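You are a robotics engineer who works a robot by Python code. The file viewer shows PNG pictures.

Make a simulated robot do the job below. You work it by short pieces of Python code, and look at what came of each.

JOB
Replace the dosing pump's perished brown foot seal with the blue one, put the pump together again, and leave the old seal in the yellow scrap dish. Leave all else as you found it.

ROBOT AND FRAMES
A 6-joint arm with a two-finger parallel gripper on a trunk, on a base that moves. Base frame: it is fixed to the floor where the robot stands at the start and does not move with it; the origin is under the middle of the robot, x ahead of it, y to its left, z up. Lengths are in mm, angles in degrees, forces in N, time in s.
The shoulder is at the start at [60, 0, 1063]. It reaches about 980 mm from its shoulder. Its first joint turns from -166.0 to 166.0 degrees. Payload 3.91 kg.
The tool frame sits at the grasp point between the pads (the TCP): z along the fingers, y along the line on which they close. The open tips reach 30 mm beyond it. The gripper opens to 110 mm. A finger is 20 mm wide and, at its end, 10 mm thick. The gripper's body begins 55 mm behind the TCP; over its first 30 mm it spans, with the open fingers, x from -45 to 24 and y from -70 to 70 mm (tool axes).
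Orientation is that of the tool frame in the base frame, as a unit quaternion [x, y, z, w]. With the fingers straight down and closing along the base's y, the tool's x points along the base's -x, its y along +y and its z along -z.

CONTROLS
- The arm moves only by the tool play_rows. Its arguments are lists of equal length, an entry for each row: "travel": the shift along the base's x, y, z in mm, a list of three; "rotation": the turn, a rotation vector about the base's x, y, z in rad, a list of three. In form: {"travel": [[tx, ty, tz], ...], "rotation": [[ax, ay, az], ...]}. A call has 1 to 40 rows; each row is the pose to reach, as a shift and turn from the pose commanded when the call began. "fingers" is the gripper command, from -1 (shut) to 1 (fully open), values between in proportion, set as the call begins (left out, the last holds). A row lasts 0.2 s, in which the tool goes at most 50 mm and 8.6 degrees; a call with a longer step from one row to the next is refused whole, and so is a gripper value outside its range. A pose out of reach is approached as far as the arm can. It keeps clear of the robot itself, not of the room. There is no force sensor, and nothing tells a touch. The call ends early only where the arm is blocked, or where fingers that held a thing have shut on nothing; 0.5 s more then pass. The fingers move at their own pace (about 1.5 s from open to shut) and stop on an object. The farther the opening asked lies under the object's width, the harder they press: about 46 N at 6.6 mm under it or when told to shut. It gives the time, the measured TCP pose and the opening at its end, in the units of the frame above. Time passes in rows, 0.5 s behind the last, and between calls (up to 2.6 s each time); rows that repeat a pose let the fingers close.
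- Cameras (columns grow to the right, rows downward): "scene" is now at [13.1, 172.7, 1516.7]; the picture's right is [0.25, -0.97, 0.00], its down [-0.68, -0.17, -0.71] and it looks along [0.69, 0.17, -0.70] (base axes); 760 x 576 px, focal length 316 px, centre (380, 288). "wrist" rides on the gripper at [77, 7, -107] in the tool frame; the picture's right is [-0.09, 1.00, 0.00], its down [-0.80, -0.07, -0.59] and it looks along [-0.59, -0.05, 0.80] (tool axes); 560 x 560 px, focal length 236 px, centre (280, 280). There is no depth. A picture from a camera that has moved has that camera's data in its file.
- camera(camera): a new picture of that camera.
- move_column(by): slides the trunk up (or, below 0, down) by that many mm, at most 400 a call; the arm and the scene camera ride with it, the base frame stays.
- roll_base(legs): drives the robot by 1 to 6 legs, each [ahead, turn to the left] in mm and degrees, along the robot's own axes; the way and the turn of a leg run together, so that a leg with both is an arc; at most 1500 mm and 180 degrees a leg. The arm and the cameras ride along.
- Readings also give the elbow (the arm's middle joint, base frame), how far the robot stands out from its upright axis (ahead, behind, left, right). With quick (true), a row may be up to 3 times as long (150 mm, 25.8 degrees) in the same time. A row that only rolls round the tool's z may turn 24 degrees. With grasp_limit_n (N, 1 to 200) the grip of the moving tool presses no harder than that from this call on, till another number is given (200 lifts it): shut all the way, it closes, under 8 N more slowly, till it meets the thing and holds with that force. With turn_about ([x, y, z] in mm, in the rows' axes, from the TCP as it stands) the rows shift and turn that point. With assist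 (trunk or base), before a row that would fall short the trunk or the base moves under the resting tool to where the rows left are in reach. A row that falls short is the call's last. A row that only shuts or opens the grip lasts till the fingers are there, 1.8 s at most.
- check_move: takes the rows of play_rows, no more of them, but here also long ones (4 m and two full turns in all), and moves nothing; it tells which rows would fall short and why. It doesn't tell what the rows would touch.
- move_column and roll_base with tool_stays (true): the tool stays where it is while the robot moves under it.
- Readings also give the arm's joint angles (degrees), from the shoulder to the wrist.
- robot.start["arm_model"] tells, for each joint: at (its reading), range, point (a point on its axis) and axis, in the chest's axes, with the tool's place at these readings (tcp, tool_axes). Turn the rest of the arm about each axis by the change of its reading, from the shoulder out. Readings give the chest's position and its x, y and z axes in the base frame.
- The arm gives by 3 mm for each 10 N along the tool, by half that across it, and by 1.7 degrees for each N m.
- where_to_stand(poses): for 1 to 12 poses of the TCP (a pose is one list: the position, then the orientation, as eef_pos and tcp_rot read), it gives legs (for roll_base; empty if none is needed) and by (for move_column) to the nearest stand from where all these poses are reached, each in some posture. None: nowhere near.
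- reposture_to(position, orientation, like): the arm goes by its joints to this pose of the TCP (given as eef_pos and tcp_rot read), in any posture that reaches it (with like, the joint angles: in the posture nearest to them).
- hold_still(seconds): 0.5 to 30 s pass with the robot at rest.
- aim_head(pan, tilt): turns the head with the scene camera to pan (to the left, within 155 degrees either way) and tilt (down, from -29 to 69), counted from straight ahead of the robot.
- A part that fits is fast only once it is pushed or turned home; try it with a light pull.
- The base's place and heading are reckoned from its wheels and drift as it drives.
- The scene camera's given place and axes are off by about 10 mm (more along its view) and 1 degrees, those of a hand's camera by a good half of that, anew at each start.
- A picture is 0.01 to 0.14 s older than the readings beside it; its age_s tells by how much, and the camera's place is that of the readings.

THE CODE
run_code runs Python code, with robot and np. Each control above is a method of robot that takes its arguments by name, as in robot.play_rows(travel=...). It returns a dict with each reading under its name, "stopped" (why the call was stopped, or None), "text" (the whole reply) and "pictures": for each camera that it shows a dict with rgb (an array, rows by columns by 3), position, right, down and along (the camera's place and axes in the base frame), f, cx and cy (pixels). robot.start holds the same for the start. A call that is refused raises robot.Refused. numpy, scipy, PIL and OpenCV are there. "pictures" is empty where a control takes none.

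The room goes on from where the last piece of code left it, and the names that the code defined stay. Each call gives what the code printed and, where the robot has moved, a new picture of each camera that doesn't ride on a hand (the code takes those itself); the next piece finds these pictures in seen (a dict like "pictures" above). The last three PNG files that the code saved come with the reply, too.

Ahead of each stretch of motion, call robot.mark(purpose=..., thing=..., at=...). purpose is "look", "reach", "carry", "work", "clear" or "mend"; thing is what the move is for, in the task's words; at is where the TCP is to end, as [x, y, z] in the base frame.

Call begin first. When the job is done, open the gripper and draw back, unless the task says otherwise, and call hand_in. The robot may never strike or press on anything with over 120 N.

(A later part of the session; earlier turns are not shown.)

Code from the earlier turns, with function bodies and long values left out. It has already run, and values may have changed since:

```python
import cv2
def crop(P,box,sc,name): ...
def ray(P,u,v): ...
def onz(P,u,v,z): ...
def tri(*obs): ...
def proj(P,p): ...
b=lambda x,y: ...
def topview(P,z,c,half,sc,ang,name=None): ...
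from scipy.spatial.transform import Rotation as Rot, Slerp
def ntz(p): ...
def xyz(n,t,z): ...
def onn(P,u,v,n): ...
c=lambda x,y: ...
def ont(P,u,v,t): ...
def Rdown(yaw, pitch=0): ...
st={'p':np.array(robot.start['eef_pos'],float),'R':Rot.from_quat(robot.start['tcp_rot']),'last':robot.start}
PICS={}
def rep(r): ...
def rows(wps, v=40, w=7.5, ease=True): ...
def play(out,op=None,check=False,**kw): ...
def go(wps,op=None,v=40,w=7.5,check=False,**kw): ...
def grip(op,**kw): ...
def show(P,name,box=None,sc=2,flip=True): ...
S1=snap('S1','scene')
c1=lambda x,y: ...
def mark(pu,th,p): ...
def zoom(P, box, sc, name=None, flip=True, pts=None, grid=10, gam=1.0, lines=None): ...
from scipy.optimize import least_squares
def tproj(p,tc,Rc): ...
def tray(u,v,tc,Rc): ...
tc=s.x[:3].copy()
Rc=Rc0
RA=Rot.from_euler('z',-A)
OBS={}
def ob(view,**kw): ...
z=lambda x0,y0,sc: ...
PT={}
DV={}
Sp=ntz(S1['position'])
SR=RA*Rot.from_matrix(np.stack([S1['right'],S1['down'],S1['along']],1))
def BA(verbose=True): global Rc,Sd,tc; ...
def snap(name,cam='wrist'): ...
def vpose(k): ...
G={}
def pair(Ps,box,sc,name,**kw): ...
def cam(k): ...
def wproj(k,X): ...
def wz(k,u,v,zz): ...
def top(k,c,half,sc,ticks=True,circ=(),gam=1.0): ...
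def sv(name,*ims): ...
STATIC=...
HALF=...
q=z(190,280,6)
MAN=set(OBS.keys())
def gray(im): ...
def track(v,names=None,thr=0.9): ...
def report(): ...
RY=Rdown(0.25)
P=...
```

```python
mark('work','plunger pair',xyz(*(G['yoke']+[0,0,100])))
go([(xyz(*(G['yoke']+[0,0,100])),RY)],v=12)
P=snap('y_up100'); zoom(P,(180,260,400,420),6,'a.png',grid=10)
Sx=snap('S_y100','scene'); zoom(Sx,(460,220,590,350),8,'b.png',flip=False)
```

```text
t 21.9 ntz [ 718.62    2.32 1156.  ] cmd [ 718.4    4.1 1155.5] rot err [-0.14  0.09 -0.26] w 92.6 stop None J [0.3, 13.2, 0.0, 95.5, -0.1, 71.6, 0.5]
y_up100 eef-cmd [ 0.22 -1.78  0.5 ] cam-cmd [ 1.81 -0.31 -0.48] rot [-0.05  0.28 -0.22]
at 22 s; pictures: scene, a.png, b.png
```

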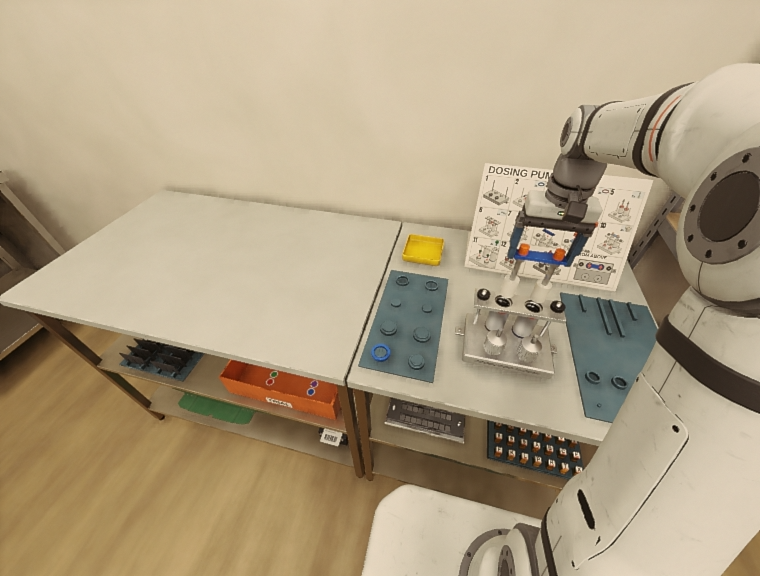

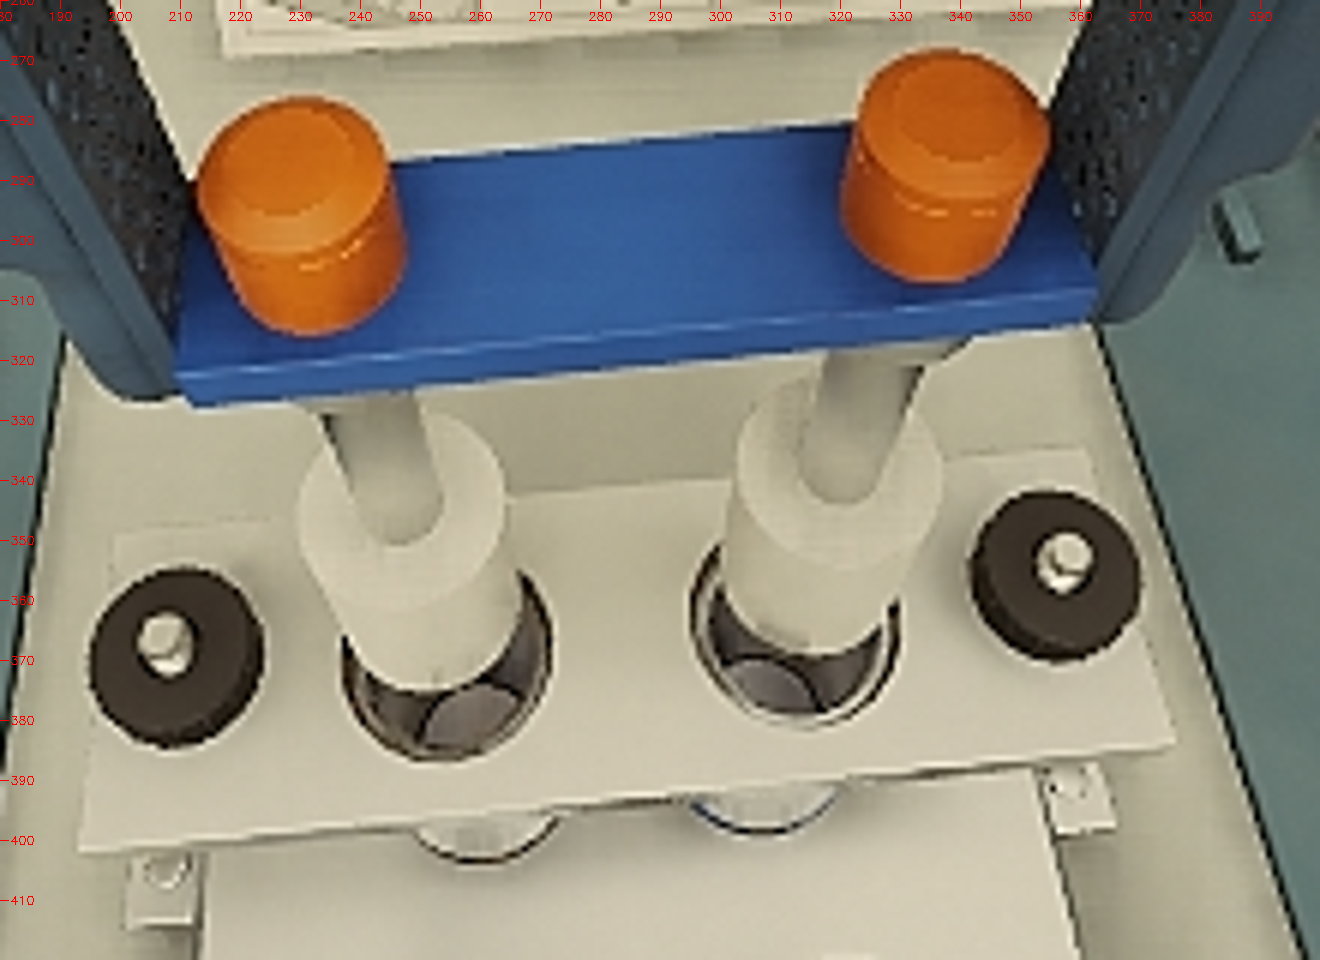

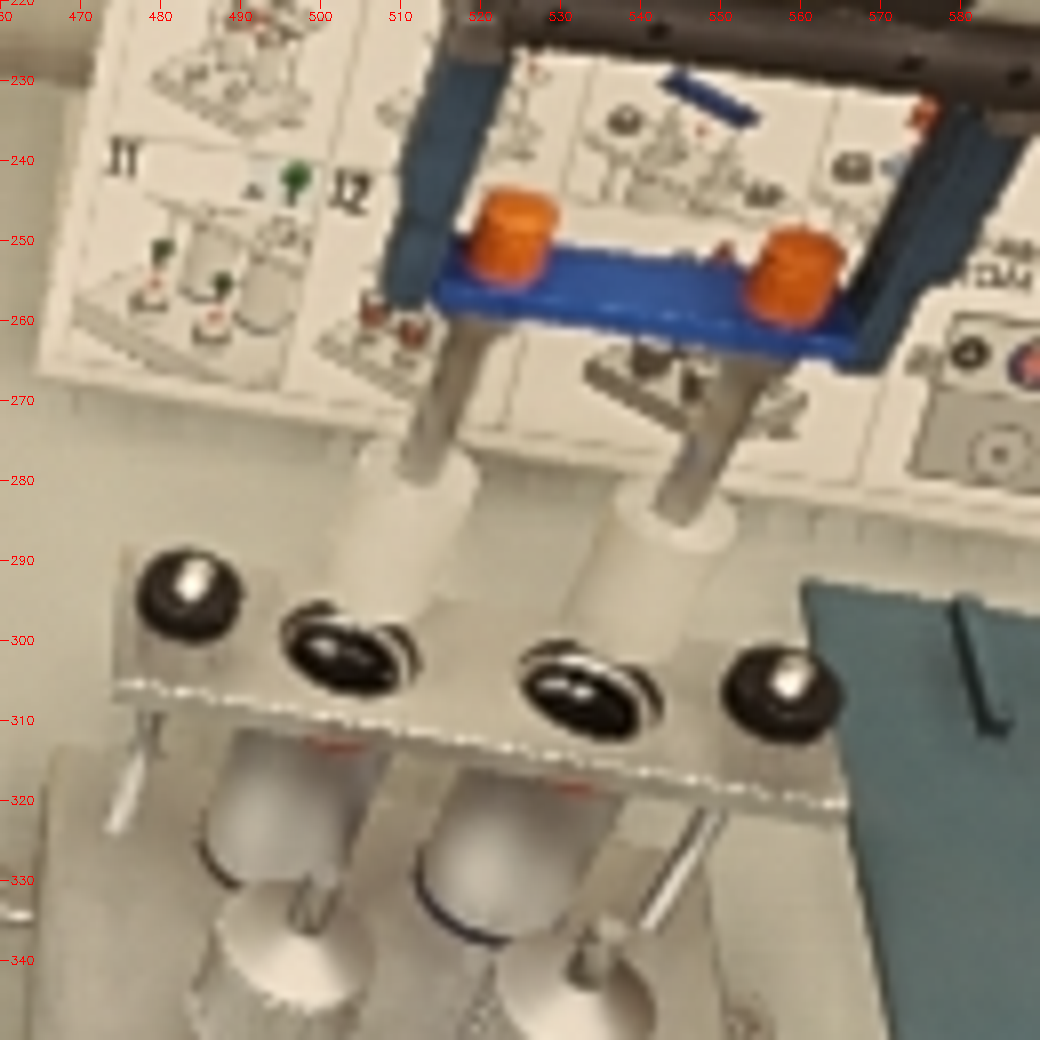

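```python
for v in ['y_grip','y_up40','y_up100']: print(v,track(v))
BA(False); report(); print({k:PT[k] for k in ['rodL','rodR','capL','capR','yFL','brFL','brFR','mRFL','baseFL','vL','vR','pin1','r2n']})
def sproj(X,S=None):
    qq=(Rot.from_rotvec(Sd[3:]/57.3)*SR).inv().apply(np.reshape(X,(-1,3))-Sp-Sd[:3]-(0 if S is None else [0,0,S['position'][2]-S1['position'][2]]))
    return np.array([380,288])+315.7*qq[:,:2]/qq[:,2:]
def circ(c,r,k=40):
    a=np.arange(k)*2*np.pi/k; return np.asarray(c,float)+np.stack([r*np.cos(a),r*np.sin(a),0*a],1)
X=np.vstack([circ([719.6,t_,zz],14.5) for t_ in (35.4,-28.6) for zz in (1065,1020)])
zoom(P,(210,300,360,400),9,'a.png',pts=wproj('y_up100',X),gam=1.5); zoom(Sx,(480,255,570,320),12,'b.png',flip=False,pts=sproj(X,Sx),gam=2)
```

```text
y_grip 13
y_up40 18
y_up100 22
tc [  78.67    9.28 -108.24] [0.48 0.34 0.52] rot [-0.35  0.22 -0.09] [0.09 0.17 0.09] scene [-2.64 10.71  9.89  0.35  0.27 -0.59] hw 9.509358809275898
capL_open rms 0.12 [ 0.46  0.02 -0.1   0.04 -0.01  0.03] []
capL_pull rms 0.11 [-0.1   0.29 -0.11 -0.   -0.03 -0.02] []
h1 rms 0.24 [ 0.37  0.35  0.29  0.06 -0.03  0.03] []
h2 rms 0.13 [-0.36 -0.37  0.18 -0.04  0.02 -0.01] []
sheet rms 0.18 [-0.38 -0.02 -0.31  0.02  0.06 -0.02] []
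y_grip rms 0.15 [ 0.52  0.12 -0.    0.05 -0.04  0.04] []
y_pre rms 0.13 [-0.43  0.17 -0.19  0.01  0.09  0.01] []
y_up100 rms 0.21 [-0.13 -0.14 -0.08 -0.03 -0.01 -0.06] []
y_up40 rms 0.18 [ 0.13 -0.54  0.33 -0.1  -0.03  0.01] []
S1 rms 0.24  []
fing rms 0.46  []
h1 true-cmd [ 0.6  -1.14  0.29] [ 0.01  0.13 -0.02]
sheet true-cmd [-1.12 -0.45 -0.14] [-0.03  0.22 -0.12]
h2 true-cmd [ 0.77 -0.65 -0.36] [-0.17  0.21 -0.07]
capL_open true-cmd [-0.01 -0.09 -0.44] [-0.12  0.18 -0.06]
capL_pull true-cmd [ 1.38 -0.59 -1.61] [ 0.01  0.27 -0.05]
y_pre true-cmd [ 0.72 -0.95 -0.93] [-0.05  0.26 -0.04]
y_grip true-cmd [ 0.61 -0.38 -1.16] [-0.07  0.3  -0.29]
y_up100 true-cmd [ 1.68 -0.45 -0.56] [-0.08  0.27 -0.27]
y_up40 true-cmd [ 1.37 -1.03 -0.68] [-0.08  0.27 -0.28]
{'rodL': array([ 718.38,   81.67, 1019.61]), 'rodR': array([ 718.53,  -74.93, 1019.67]), 'capL': array([ 718.7 ,   35.76, 1052.89]), 'capR': array([ 718.67,  -28.54, 1052.88]), 'yFL': array([ 706.75,   50.71, 1035.36]), 'brFL': array([689.88,  98.17, 998.35]), 'brFR': array([690.51, -91.91, 998.4 ]), 'mRFL': array([ 545.9 , -152.83,  880.22]), 'baseFL': array([620.65,  98.89, 905.46]), 'vL': array([645.65,  39.71, 983.61]), 'vR': array([645.67, -32.66, 982.85]), 'pin1': array([ 575.55, -182.91,  887.06]), 'r2n': array([ 779.81, -247.45,  892.55])}
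at 22 s; pictures: a.png, b.png
```

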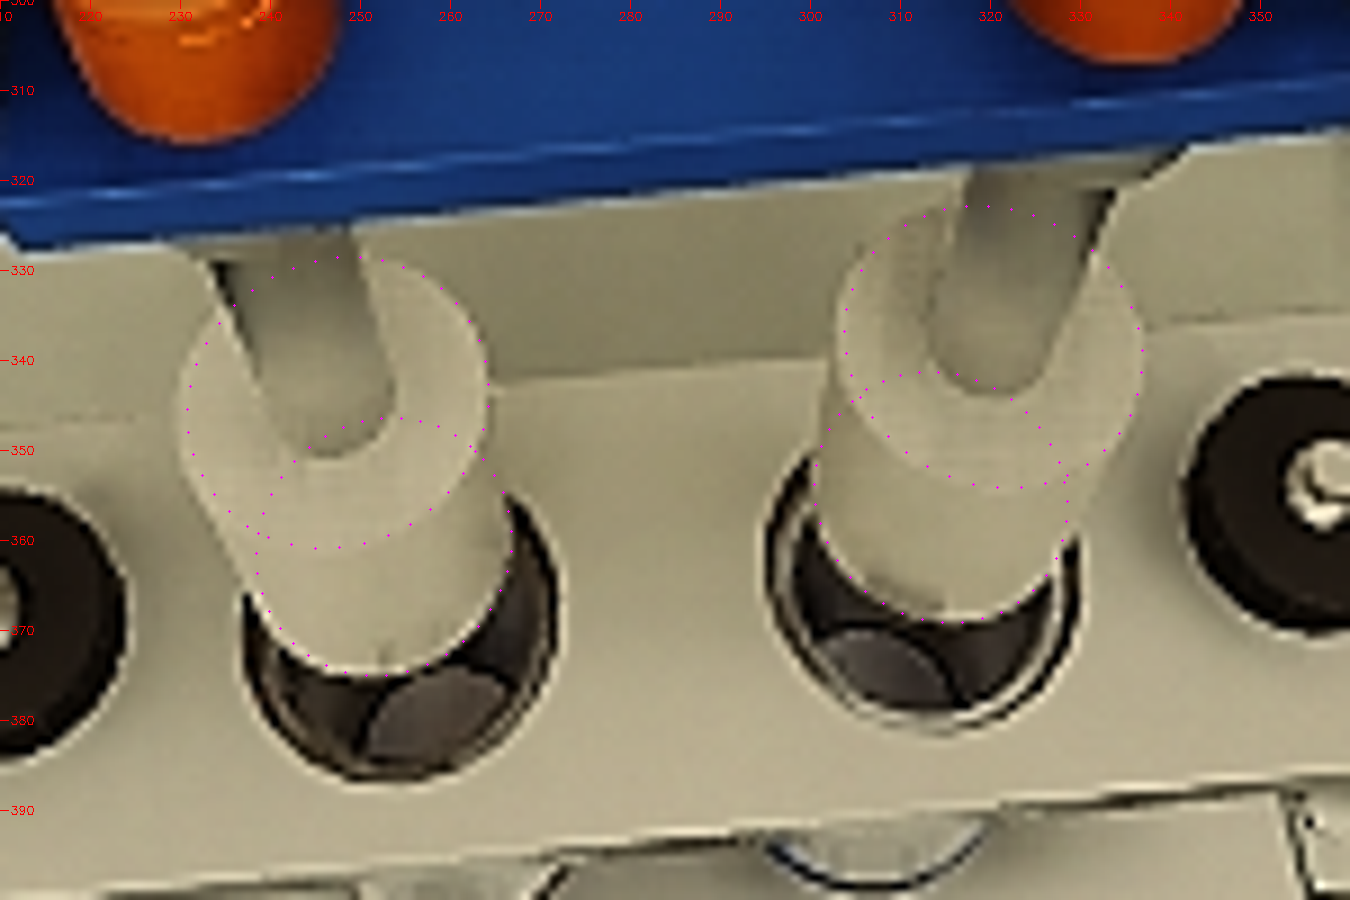

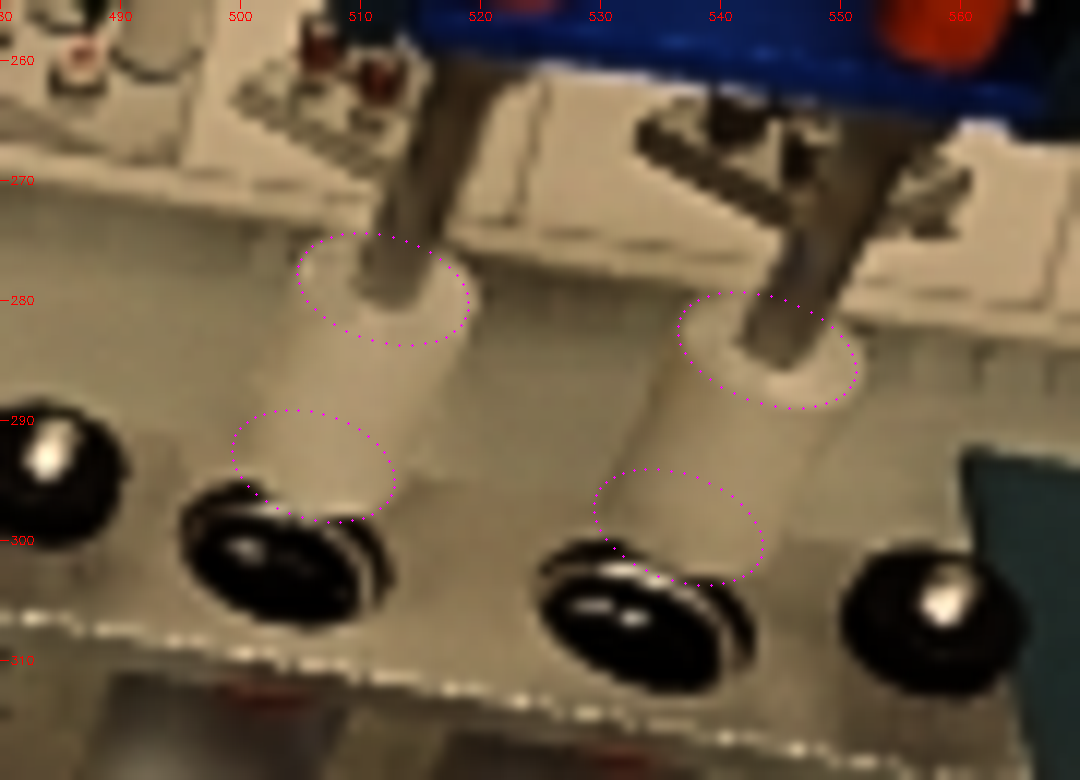

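```python
mark('carry','plunger pair',xyz(718.4,-255,1017))
go([(xyz(718.4,-12,1175),RY),(xyz(718.4,-170,1175),RY),(xyz(718.4,-235,1140),RY),(xyz(718.4,-255,1080),RY),(xyz(718.4,-255,1026),RY)],v=[20,35,35,32,22])
P=snap('y_mat'); show(P,'a.png'); print(track('y_mat')); zoom(P,(180,260,400,420),6,'b.png')
```

```text
t 25.6 ntz [ 718.86 -255.74 1026.8 ] cmd [ 718.4 -255.  1026. ] rot err [-0.16  0.2  -0.26] w 92.6 stop None J [28.3, 27.8, 0.0, 94.7, -0.2, 57.6, -27.3]
y_mat eef-cmd [ 0.46 -0.74  0.8 ] cam-cmd [ 0.15  0.03 -0.75] rot [-0.08  0.26 -0.23]
0
at 26 s; pictures: scene, a.png, b.png
```

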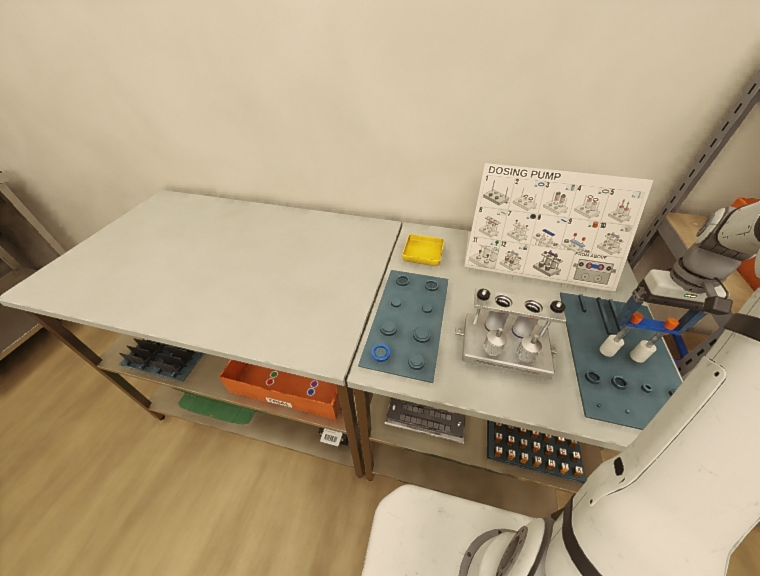

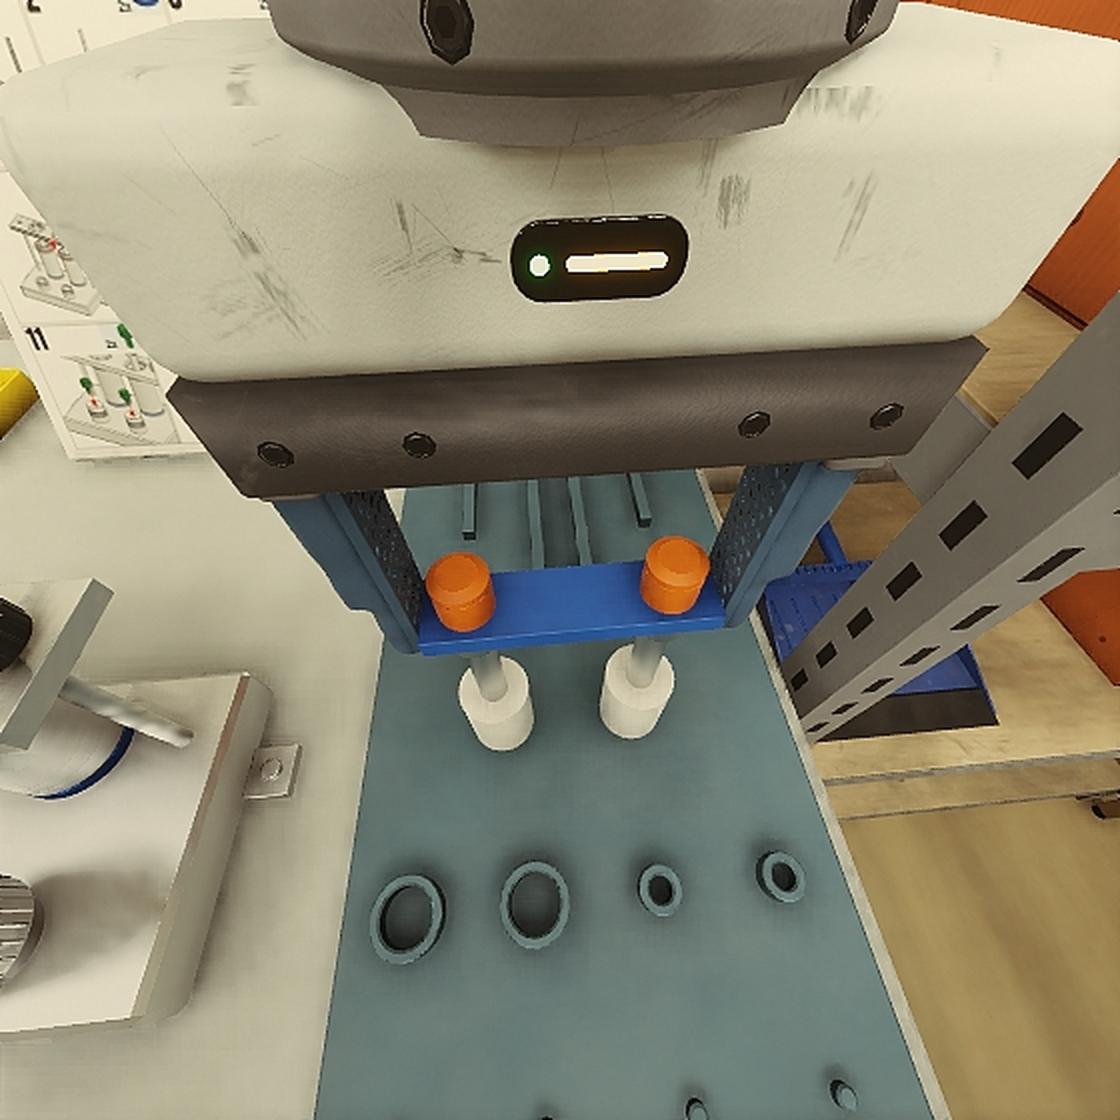

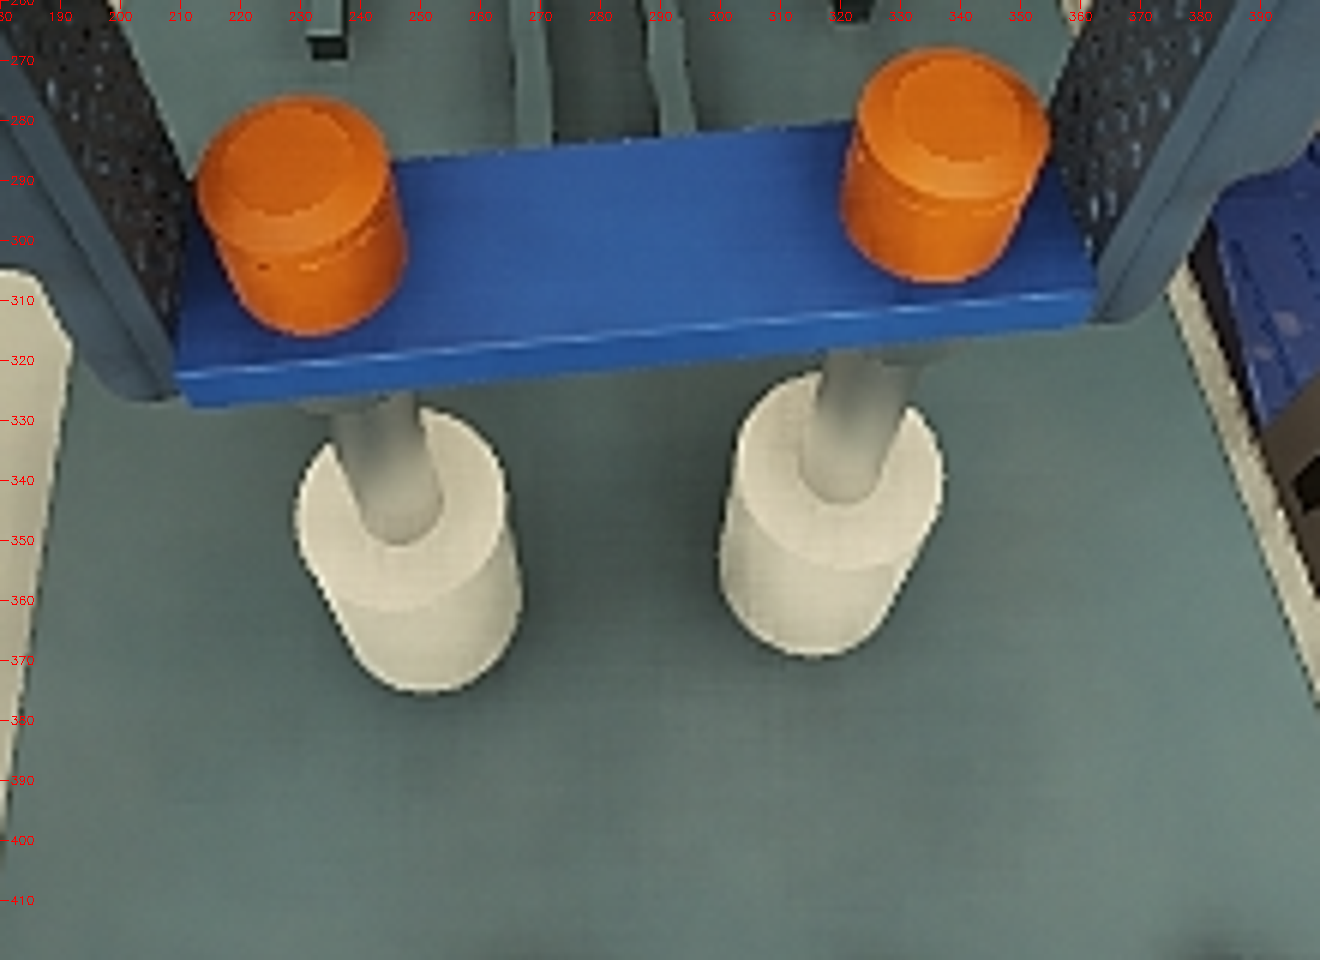

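```python
ks=['big1','big2','sm1','sm2','pin3','r1n','r4n','baseFR','boltR','brBR','brFR']
pp=wproj('y_mat',np.array([PT[k] for k in ks])); print(dict(zip(ks,pp)))
zoom(P,(175,415,445,560),5.5,'a.png',pts=pp); zoom(P,(0,280,160,525),5,'b.png',pts=pp);zoom(P,(195,225,365,280),8,'c.png',pts=pp)
```

```text
{'big1': array([203.99, 459.47]), 'big2': array([269.12, 452.27]), 'sm1': array([332.54, 445.13]), 'sm2': array([394.35, 438.33]), 'pin3': array([352.95, 559.78]), 'r1n': array([233.17, 265.88]), 'r4n': array([323.94, 258.81]), 'baseFR': array([ 67.85, 508.85]), 'boltR': array([134.19, 384.5 ]), 'brBR': array([ 46.83, 288.67]), 'brFR': array([ -0.78, 370.05])}
at 26 s; pictures: a.png, b.png, c.png
```

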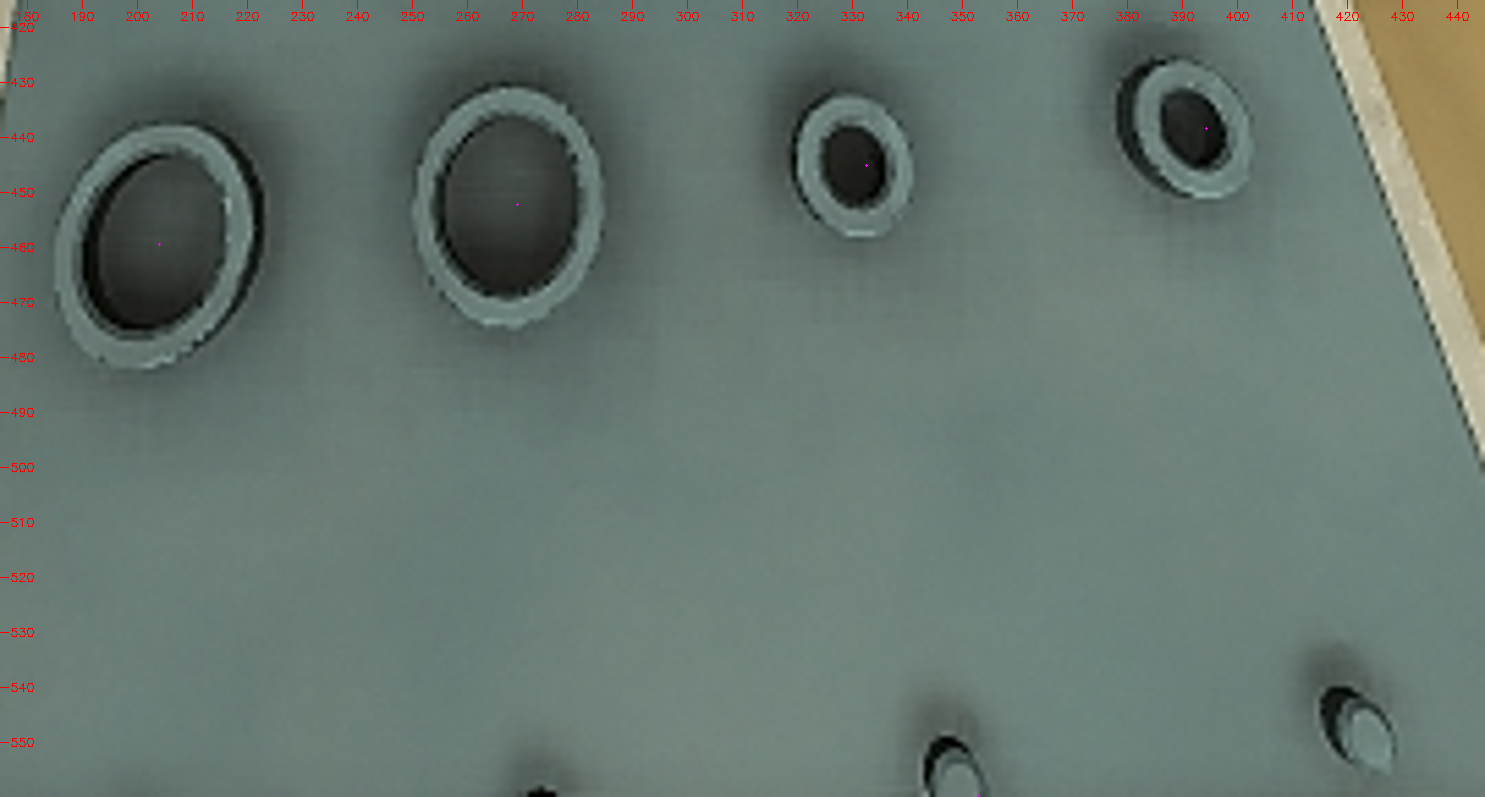

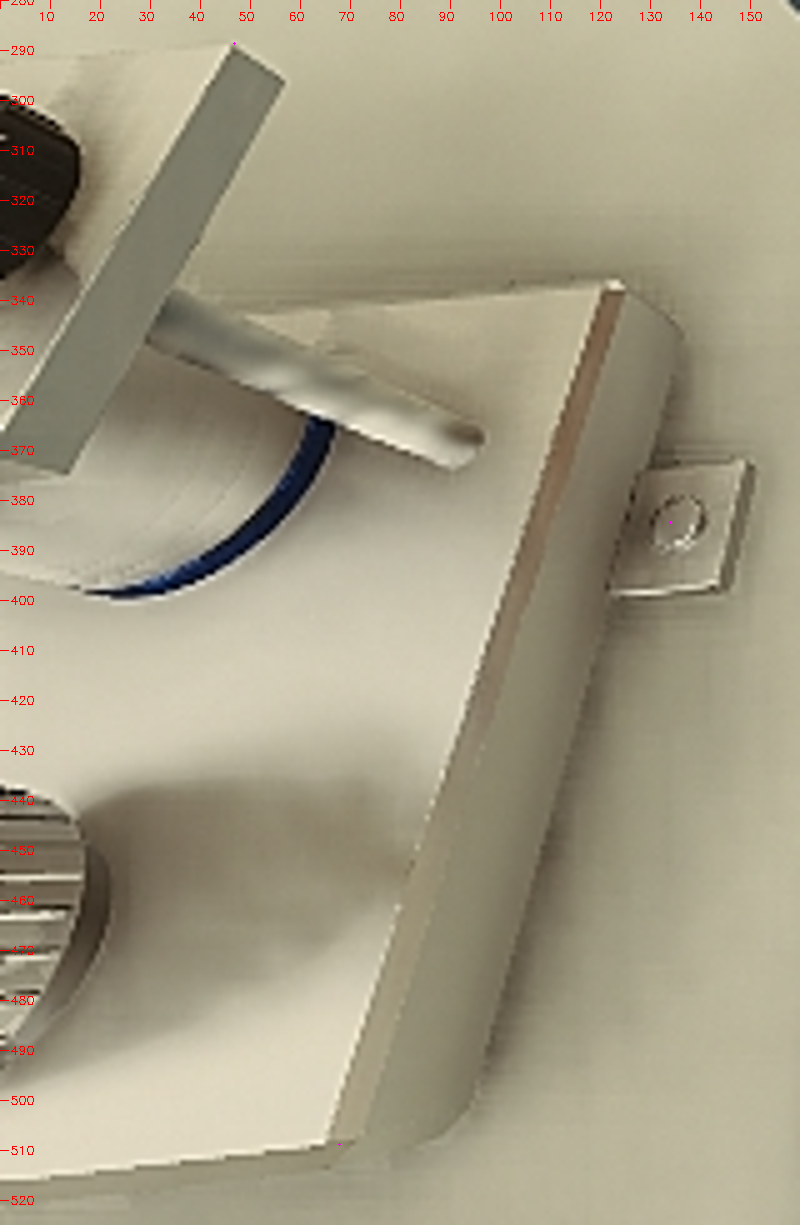

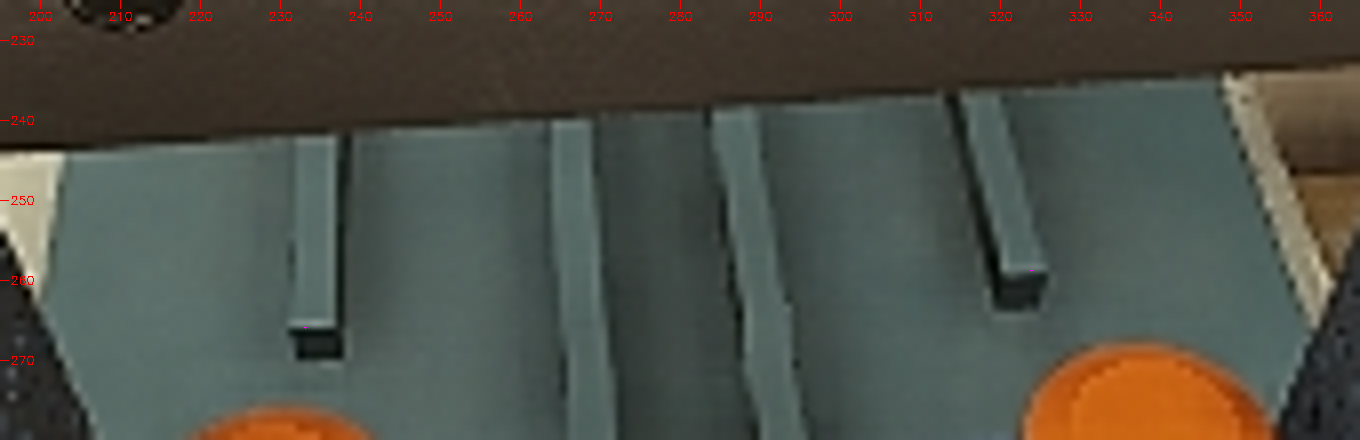

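```python
def obm(v,**kw):
    ob(v,**kw)
    for k in kw: MAN.add((v,k))
q=z(175,415,5.5); obm('y_mat',big1=q(154,245),big2=q(508,205),sm1=q(854,165),sm2=q(1194,128),pin4=q(1366,736))
q=z(0,280,5); obm('y_mat',brBR=q(232,45),boltR=q(675,521))
q=z(195,225,8); obm('y_mat',r1n=q(312,328),r4n=q(1024,271))
BA(); report()
```

```text
tc [  78.79    9.03 -108.32] [0.44 0.3  0.5 ] rot [-0.44  0.19 -0.11] [0.08 0.15 0.06] scene [-1.88  9.73  9.21  0.42  0.25 -0.57] hw 9.516090391576366
capL_open rms 0.13 [ 0.48  0.03 -0.03  0.04 -0.01  0.03] []
capL_pull rms 0.12 [-0.09  0.29 -0.05 -0.   -0.03 -0.02] []
h1 rms 0.25 [ 0.39  0.39  0.11  0.06 -0.03  0.03] []
h2 rms 0.13 [-0.36 -0.39  0.21 -0.04  0.01 -0.01] []
sheet rms 0.17 [-0.43  0.01 -0.34  0.04  0.07 -0.03] []
y_grip rms 0.16 [ 0.57  0.18  0.01  0.05 -0.04  0.04] []
y_mat rms 0.20 [-0.04 -0.11  0.14 -0.    0.    0.  ] []
y_pre rms 0.13 [-0.41  0.22 -0.19  0.01  0.09  0.02] []
y_up100 rms 0.21 [-0.14 -0.18 -0.17 -0.03 -0.01 -0.06] []
y_up40 rms 0.18 [ 0.14 -0.52  0.3  -0.09 -0.03  0.01] []
S1 rms 0.24  []
fing rms 0.48  []
baseFL [620.7   99.   906.03] [0.58 0.47 1.11]
baseFR [620.81 -92.52 906.04] [0.55 0.51 1.11]
big1 [ 640.55 -181.33  892.48] [0.58 0.44 0.75]
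big2 [ 640.72 -234.31  892.58] [0.6  0.51 0.77]
boltL [704.49 112.62 889.91] [0.9  1.13 3.18]
boltR [ 706.   -106.51  886.16] [0.64 0.46 0.9 ]
brBL [745.5   98.7  998.68] [0.57 0.46 0.66]
brBR [745.33 -91.05 998.69] [0.47 0.36 0.61]
brFL [689.83  98.23 998.66] [0.49 0.43 0.66]
brFR [690.45 -91.61 998.71] [0.53 0.48 0.67]
capL [ 718.59   35.77 1053.15] [0.54 0.35 0.85]
capR [ 718.53  -28.45 1053.14] [0.54 0.37 0.85]
discL [755.52 289.23 888.86] [0.85 1.25 1.39]
discR [755.29 203.96 888.87] [0.82 0.89 1.39]
mLBL [889.87 333.87 880.85] [1.26 1.38 1.11]
mLBR [891.37 160.35 880.85] [1.28 0.75 1.11]
mRBL [ 911.18 -152.98  880.86] [1.25 0.7  1.11]
mRBR [ 911.69 -372.17  880.85] [1.33 1.43 1.11]
mRFL [ 546.25 -152.1   880.84] [0.8  0.85 1.1 ]
pin1 [ 575.8  -182.24  887.44] [0.64 0.72 1.15]
pin2 [ 575.66 -235.27  887.42] [0.66 0.82 1.16]
pin3 [ 575.76 -288.77  887.43] [0.69 0.98 1.18]
pin4 [ 576.34 -340.56  887.43] [0.73 0.76 1.18]
r1f [ 903.48 -201.76  892.43] [0.97 0.64 0.92]
r1n [ 844.1  -200.01  892.35] [0.83 0.61 0.91]
r2f [ 902.94 -246.78  892.46] [0.99 0.76 0.92]
r2n [ 779.84 -246.97  892.48] [0.68 0.7  0.92]
r3f [ 902.92 -277.04  892.43] [0.99 0.79 0.92]
r3n [ 779.69 -275.57  892.42] [0.69 0.76 0.92]
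r4f [ 903.33 -321.85  892.43] [1.   0.89 0.92]
r4n [ 845.16 -321.13  892.53] [0.83 0.79 0.91]
ringLL [846.2  290.41 887.84] [1.28 1.47 1.72]
ringLR [845.83 204.96 887.83] [1.28 1.05 1.72]
rodL [ 718.29   81.68 1019.95] [0.5  0.37 0.82]
rodR [ 718.37  -74.66 1020.  ] [0.48 0.46 0.81]
shL [955.94 117.34 883.75] [2.39 1.34 2.37]
shR [ 947.98 -300.84  885.59] [6.51 5.69 6.82]
sm1 [ 641.03 -286.8   893.95] [0.63 0.63 1.11]
sm2 [ 641.19 -339.69  893.96] [0.65 0.79 1.13]
tsL [664.81 289.6  893.44] [0.72 1.45 1.78]
tsR [665.12 203.33 894.  ] [0.67 1.1  1.94]
vL [645.64  39.78 984.03] [0.44 0.34 1.37]
vR [645.68 -32.47 983.19] [0.41 0.41 1.18]
yBL [ 729.59   50.6  1035.67] [0.7  0.43 1.  ]
yBR [ 730.24  -43.12 1035.67] [0.66 0.46 1.  ]
yFL [ 706.65   50.73 1035.64] [0.53 0.4  0.98]
yFR [ 706.76  -43.33 1035.7 ] [0.51 0.43 0.98]
h1 true-cmd [ 0.61 -1.1   0.11] [ 0.01  0.13 -0.02]
sheet true-cmd [-1.17 -0.42 -0.16] [-0.01  0.23 -0.14]
h2 true-cmd [ 0.77 -0.67 -0.34] [-0.18  0.2  -0.07]
capL_open true-cmd [ 0.01 -0.09 -0.38] [-0.12  0.18 -0.06]
capL_pull true-cmd [ 1.39 -0.59 -1.55] [ 0.01  0.27 -0.05]
y_pre true-cmd [ 0.74 -0.91 -0.93] [-0.05  0.26 -0.04]
y_grip true-cmd [ 0.65 -0.32 -1.14] [-0.07  0.3  -0.29]
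y_up100 true-cmd [ 1.67 -0.49 -0.66] [-0.08  0.27 -0.27]
y_up40 true-cmd [ 1.38 -1.01 -0.71] [-0.08  0.27 -0.28]
y_mat true-cmd [ 0.11 -0.08 -0.61] [-0.08  0.26 -0.23]
at 26 s; pictures: none, as the robot has not moved
```

```python
def locate(v,names=None):
    DV.pop(v,None); n=track(v,names)
    ks=[k for (w,k) in OBS if w==v]
    if len(ks)<3: print(v,'too few',ks); return vpose(v)[0]
    X=np.array([PT[k] for k in ks]); U=np.array([OBS[(v,k)] for k in ks]); p,R=vpose(v)
    f=lambda d:np.concatenate([(wproj((p+d[:3],Rot.from_rotvec(d[3:]/57.3)*R),X)-U).ravel()/0.25,d[:3]/0.6,d[3:]/0.06])
    s=least_squares(f,np.zeros(6),loss='soft_l1',f_scale=2); DV[v]=s.x; p,R=cam(v)
    print(v,len(ks),'pts true',p,'true-cmd',p-ntz(PICS[v]['cmd'][0]),'rot',np.degrees((R*(RA*PICS[v]['cmd'][1]).inv()).as_rotvec()))
    return p
go([(xyz(718.4,-255,1017),RY)],v=2.5)
P=snap('y_set'); locate('y_set'); pair(['y_mat','y_set'],(200,260,370,385),4.5,'a.png')
```

```text
t 26.6 ntz [ 719.57 -255.63 1016.2 ] cmd [ 718.4 -255.  1017. ] rot err [-0.16  0.2  -0.26] w 92.6 stop None J [28.3, 28.6, 0.0, 95.1, -0.2, 56.6, -27.3]
y_set eef-cmd [ 1.17 -0.63 -0.8 ] cam-cmd [ 1.81 -0.49 -1.2 ] rot [-0.06  0.37 -0.32]
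y_set 5 pts true [ 719.52 -255.43 1016.17] true-cmd [ 1.12 -0.43 -0.83] rot [-0.06  0.37 -0.32]
at 27 s; pictures: scene, a.png
```

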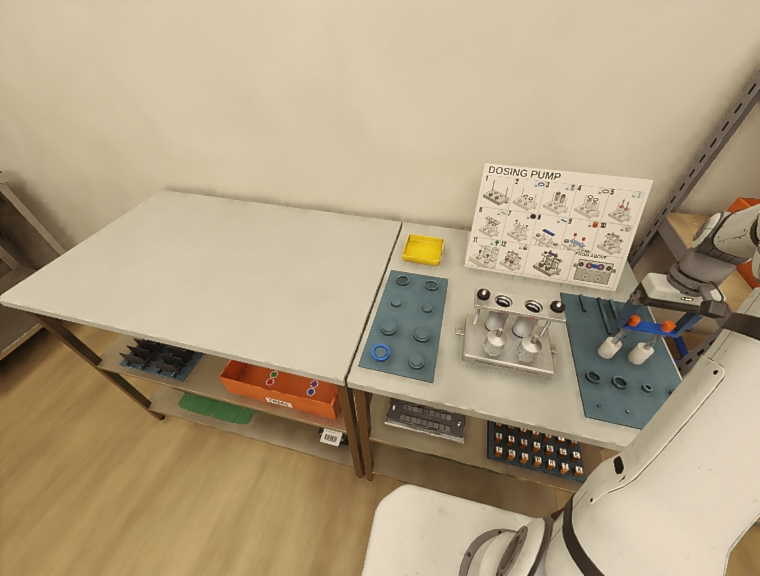

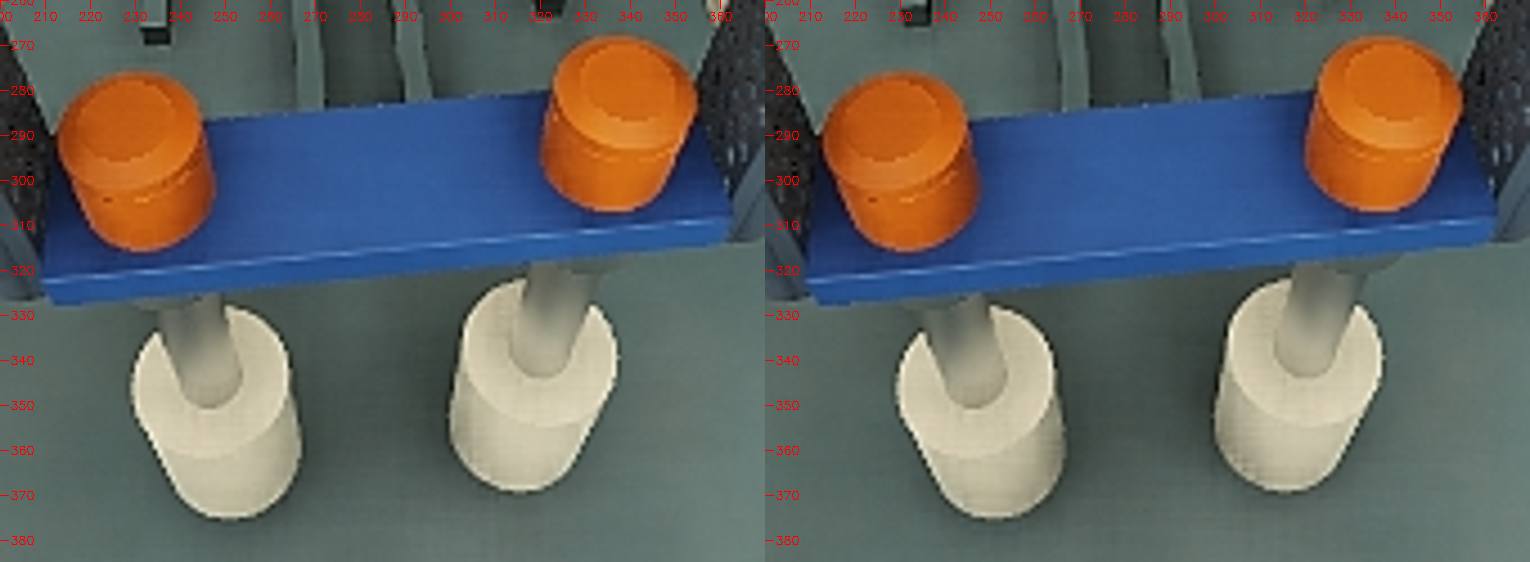

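```python
def shift(a,b_,box,m=4):
    A_=gray(np.ascontiguousarray(PICS[a]['rgb'][::-1,::-1])); B_=gray(np.ascontiguousarray(PICS[b_]['rgb'][::-1,::-1]))
    x0,y0,x1,y1=box; up=lambda im:cv2.resize(im,None,fx=8,fy=8,interpolation=cv2.INTER_CUBIC)
    r=cv2.matchTemplate(up(B_[y0-m:y1+m,x0-m:x1+m]),up(A_[y0:y1,x0:x1]),cv2.TM_CCOEFF_NORMED); i,j=np.unravel_index(r.argmax(),r.shape)
    return (float(j/8-m),float(i/8-m),round(float(r.max()),2))
go([(xyz(718.4,-255,1015),RY)],v=1)
P=snap('y_set2'); locate('y_set2'); pair(['y_mat','y_set2'],(200,260,370,385),4.5,'a.png')
for a_,b_ in [('y_up40','y_grip'),('y_mat','y_set'),('y_mat','y_set2')]:
    print(b_,shift(a_,b_,(216,272,246,286)),shift(a_,b_,(324,264,352,278)),shift(a_,b_,(226,335,270,380)),shift(a_,b_,(296,328,340,374)))
```

```text
t 27.5 ntz [ 717.76 -254.78 1016.  ] cmd [ 718.4 -255.  1015. ] rot err [-0.03  0.11 -0.26] w 92.6 stop None J [28.3, 28.5, 0.0, 95.4, -0.1, 56.3, -27.3]
y_set2 eef-cmd [-0.64  0.22  1.  ] cam-cmd [0.37 0.45 1.01] rot [ 0.02  0.21 -0.26]
y_set2 6 pts true [ 718.72 -254.82 1015.75] true-cmd [0.32 0.18 0.75] rot [ 0.01  0.22 -0.27]
y_grip (-0.5, -0.875, 0.98) (0.0, -1.0, 0.99) (4.0, -0.25, -0.13) (-4.0, -4.0, -0.06)
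y_set (0.0, 0.0, 0.92) (0.0, 0.0, 0.97) (0.0, 0.0, 0.99) (0.0, 0.0, 0.99)
y_set2 (-0.25, -0.125, 0.84) (1.125, -1.875, 0.94) (0.5, -0.875, 0.98) (0.75, -1.0, 0.98)
at 28 s; pictures: scene, a.png
```

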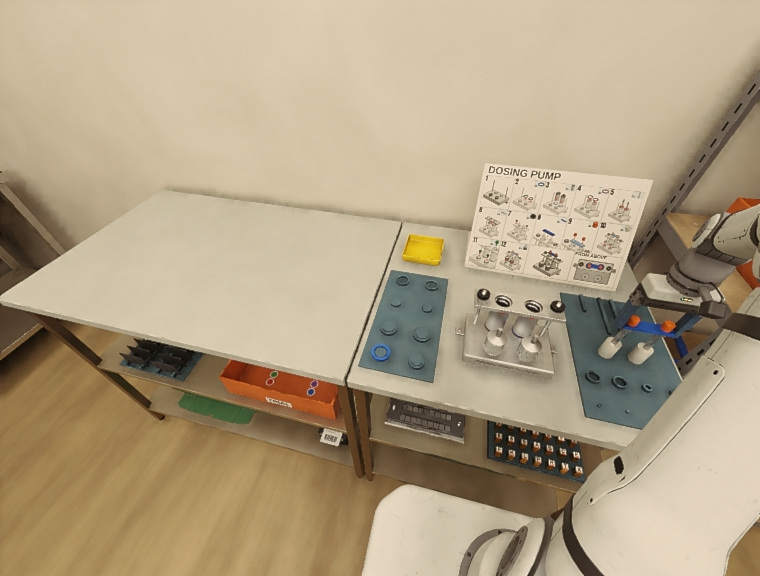

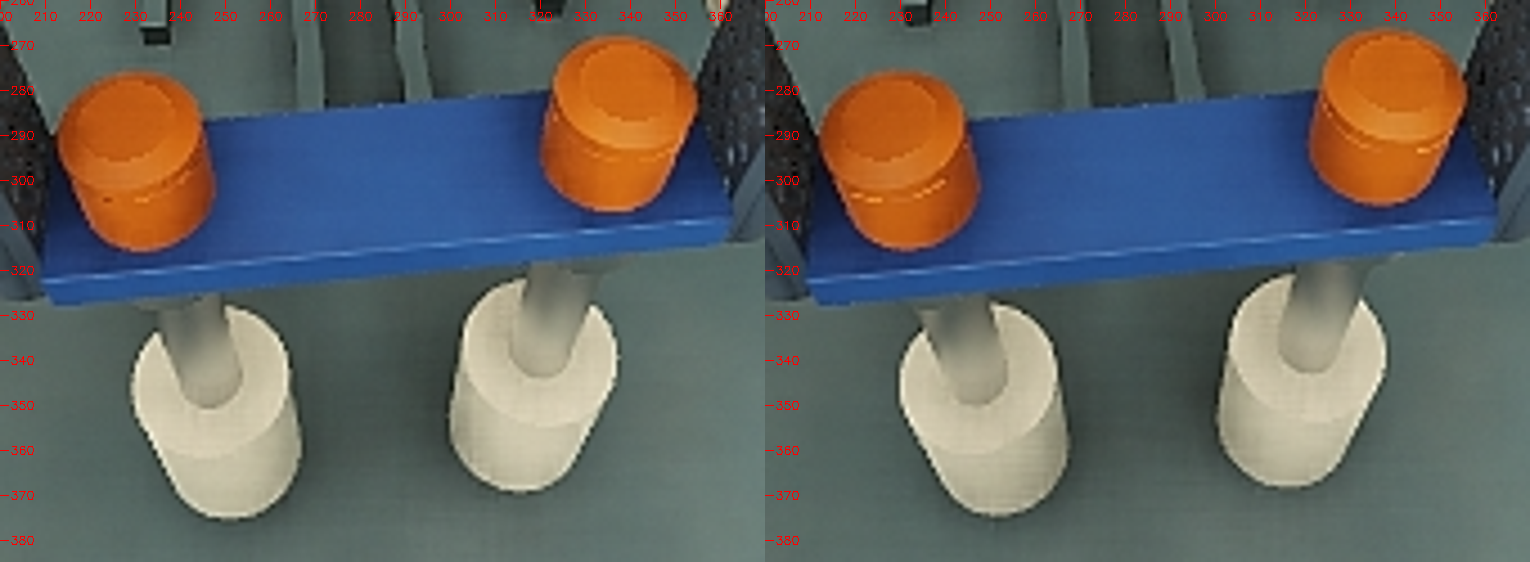

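```python
G['yoke_mat']=np.array([718.4,-255,1015.6])
mark('clear','plunger pair',xyz(718.4,-255,1056))
grip(110); snap('y_rel')
go([(xyz(718.4,-255,1056),RY)],v=14); snap('y_relup')
mark('reach','right black nut',xyz(718,-74,1062))
go([(xyz(718.2,-200,1066),Rdown(-28)),(xyz(718,-74,1062),Rdown(-90))],op=48,v=30,w=8.3)
P=snap('nR_pre'); show(P,'a.png'); pair(['y_rel','y_relup'],(180,260,390,410),3.7,'b.png')
```

```text
t 28.3 ntz [ 718.4 -255.3 1016.1] cmd [ 718.4 -255.  1015. ] rot err [-0.03  0.11 -0.26] w 109.7 stop None J [28.3, 28.6, 0.0, 95.4, -0.1, 56.2, -27.4]
y_rel eef-cmd [ 0.  -0.3  1.1] cam-cmd [ 0.82 -1.51 -1.52] rot [ 0.03  0.23 -0.24]
t 29.4 ntz [ 717.85 -254.82 1056.4 ] cmd [ 718.4 -255.  1056. ] rot err [-0.03  0.11 -0.26] w 109.7 stop None J [28.3, 25.9, 0.0, 92.9, -0.1, 61.4, -27.4]
y_relup eef-cmd [-0.55  0.18  0.4 ] cam-cmd [ 0.32 -0.18  0.26] rot [ 0.03  0.24 -0.24]
t 32.3 ntz [ 717.59  -72.86 1062.4 ] cmd [ 718.  -74. 1062.] rot err [-0.19  0.12 -0.14] w 48.0 stop None J [9.2, 18.4, 0.0, 103.6, -0.1, 58.3, 81.8]
nR_pre eef-cmd [-0.41  1.14  0.4 ] cam-cmd [-0.91 -0.65 -0.88] rot [ 0.01  0.28 -0.14]
at 32 s; pictures: scene, a.png, b.png
```

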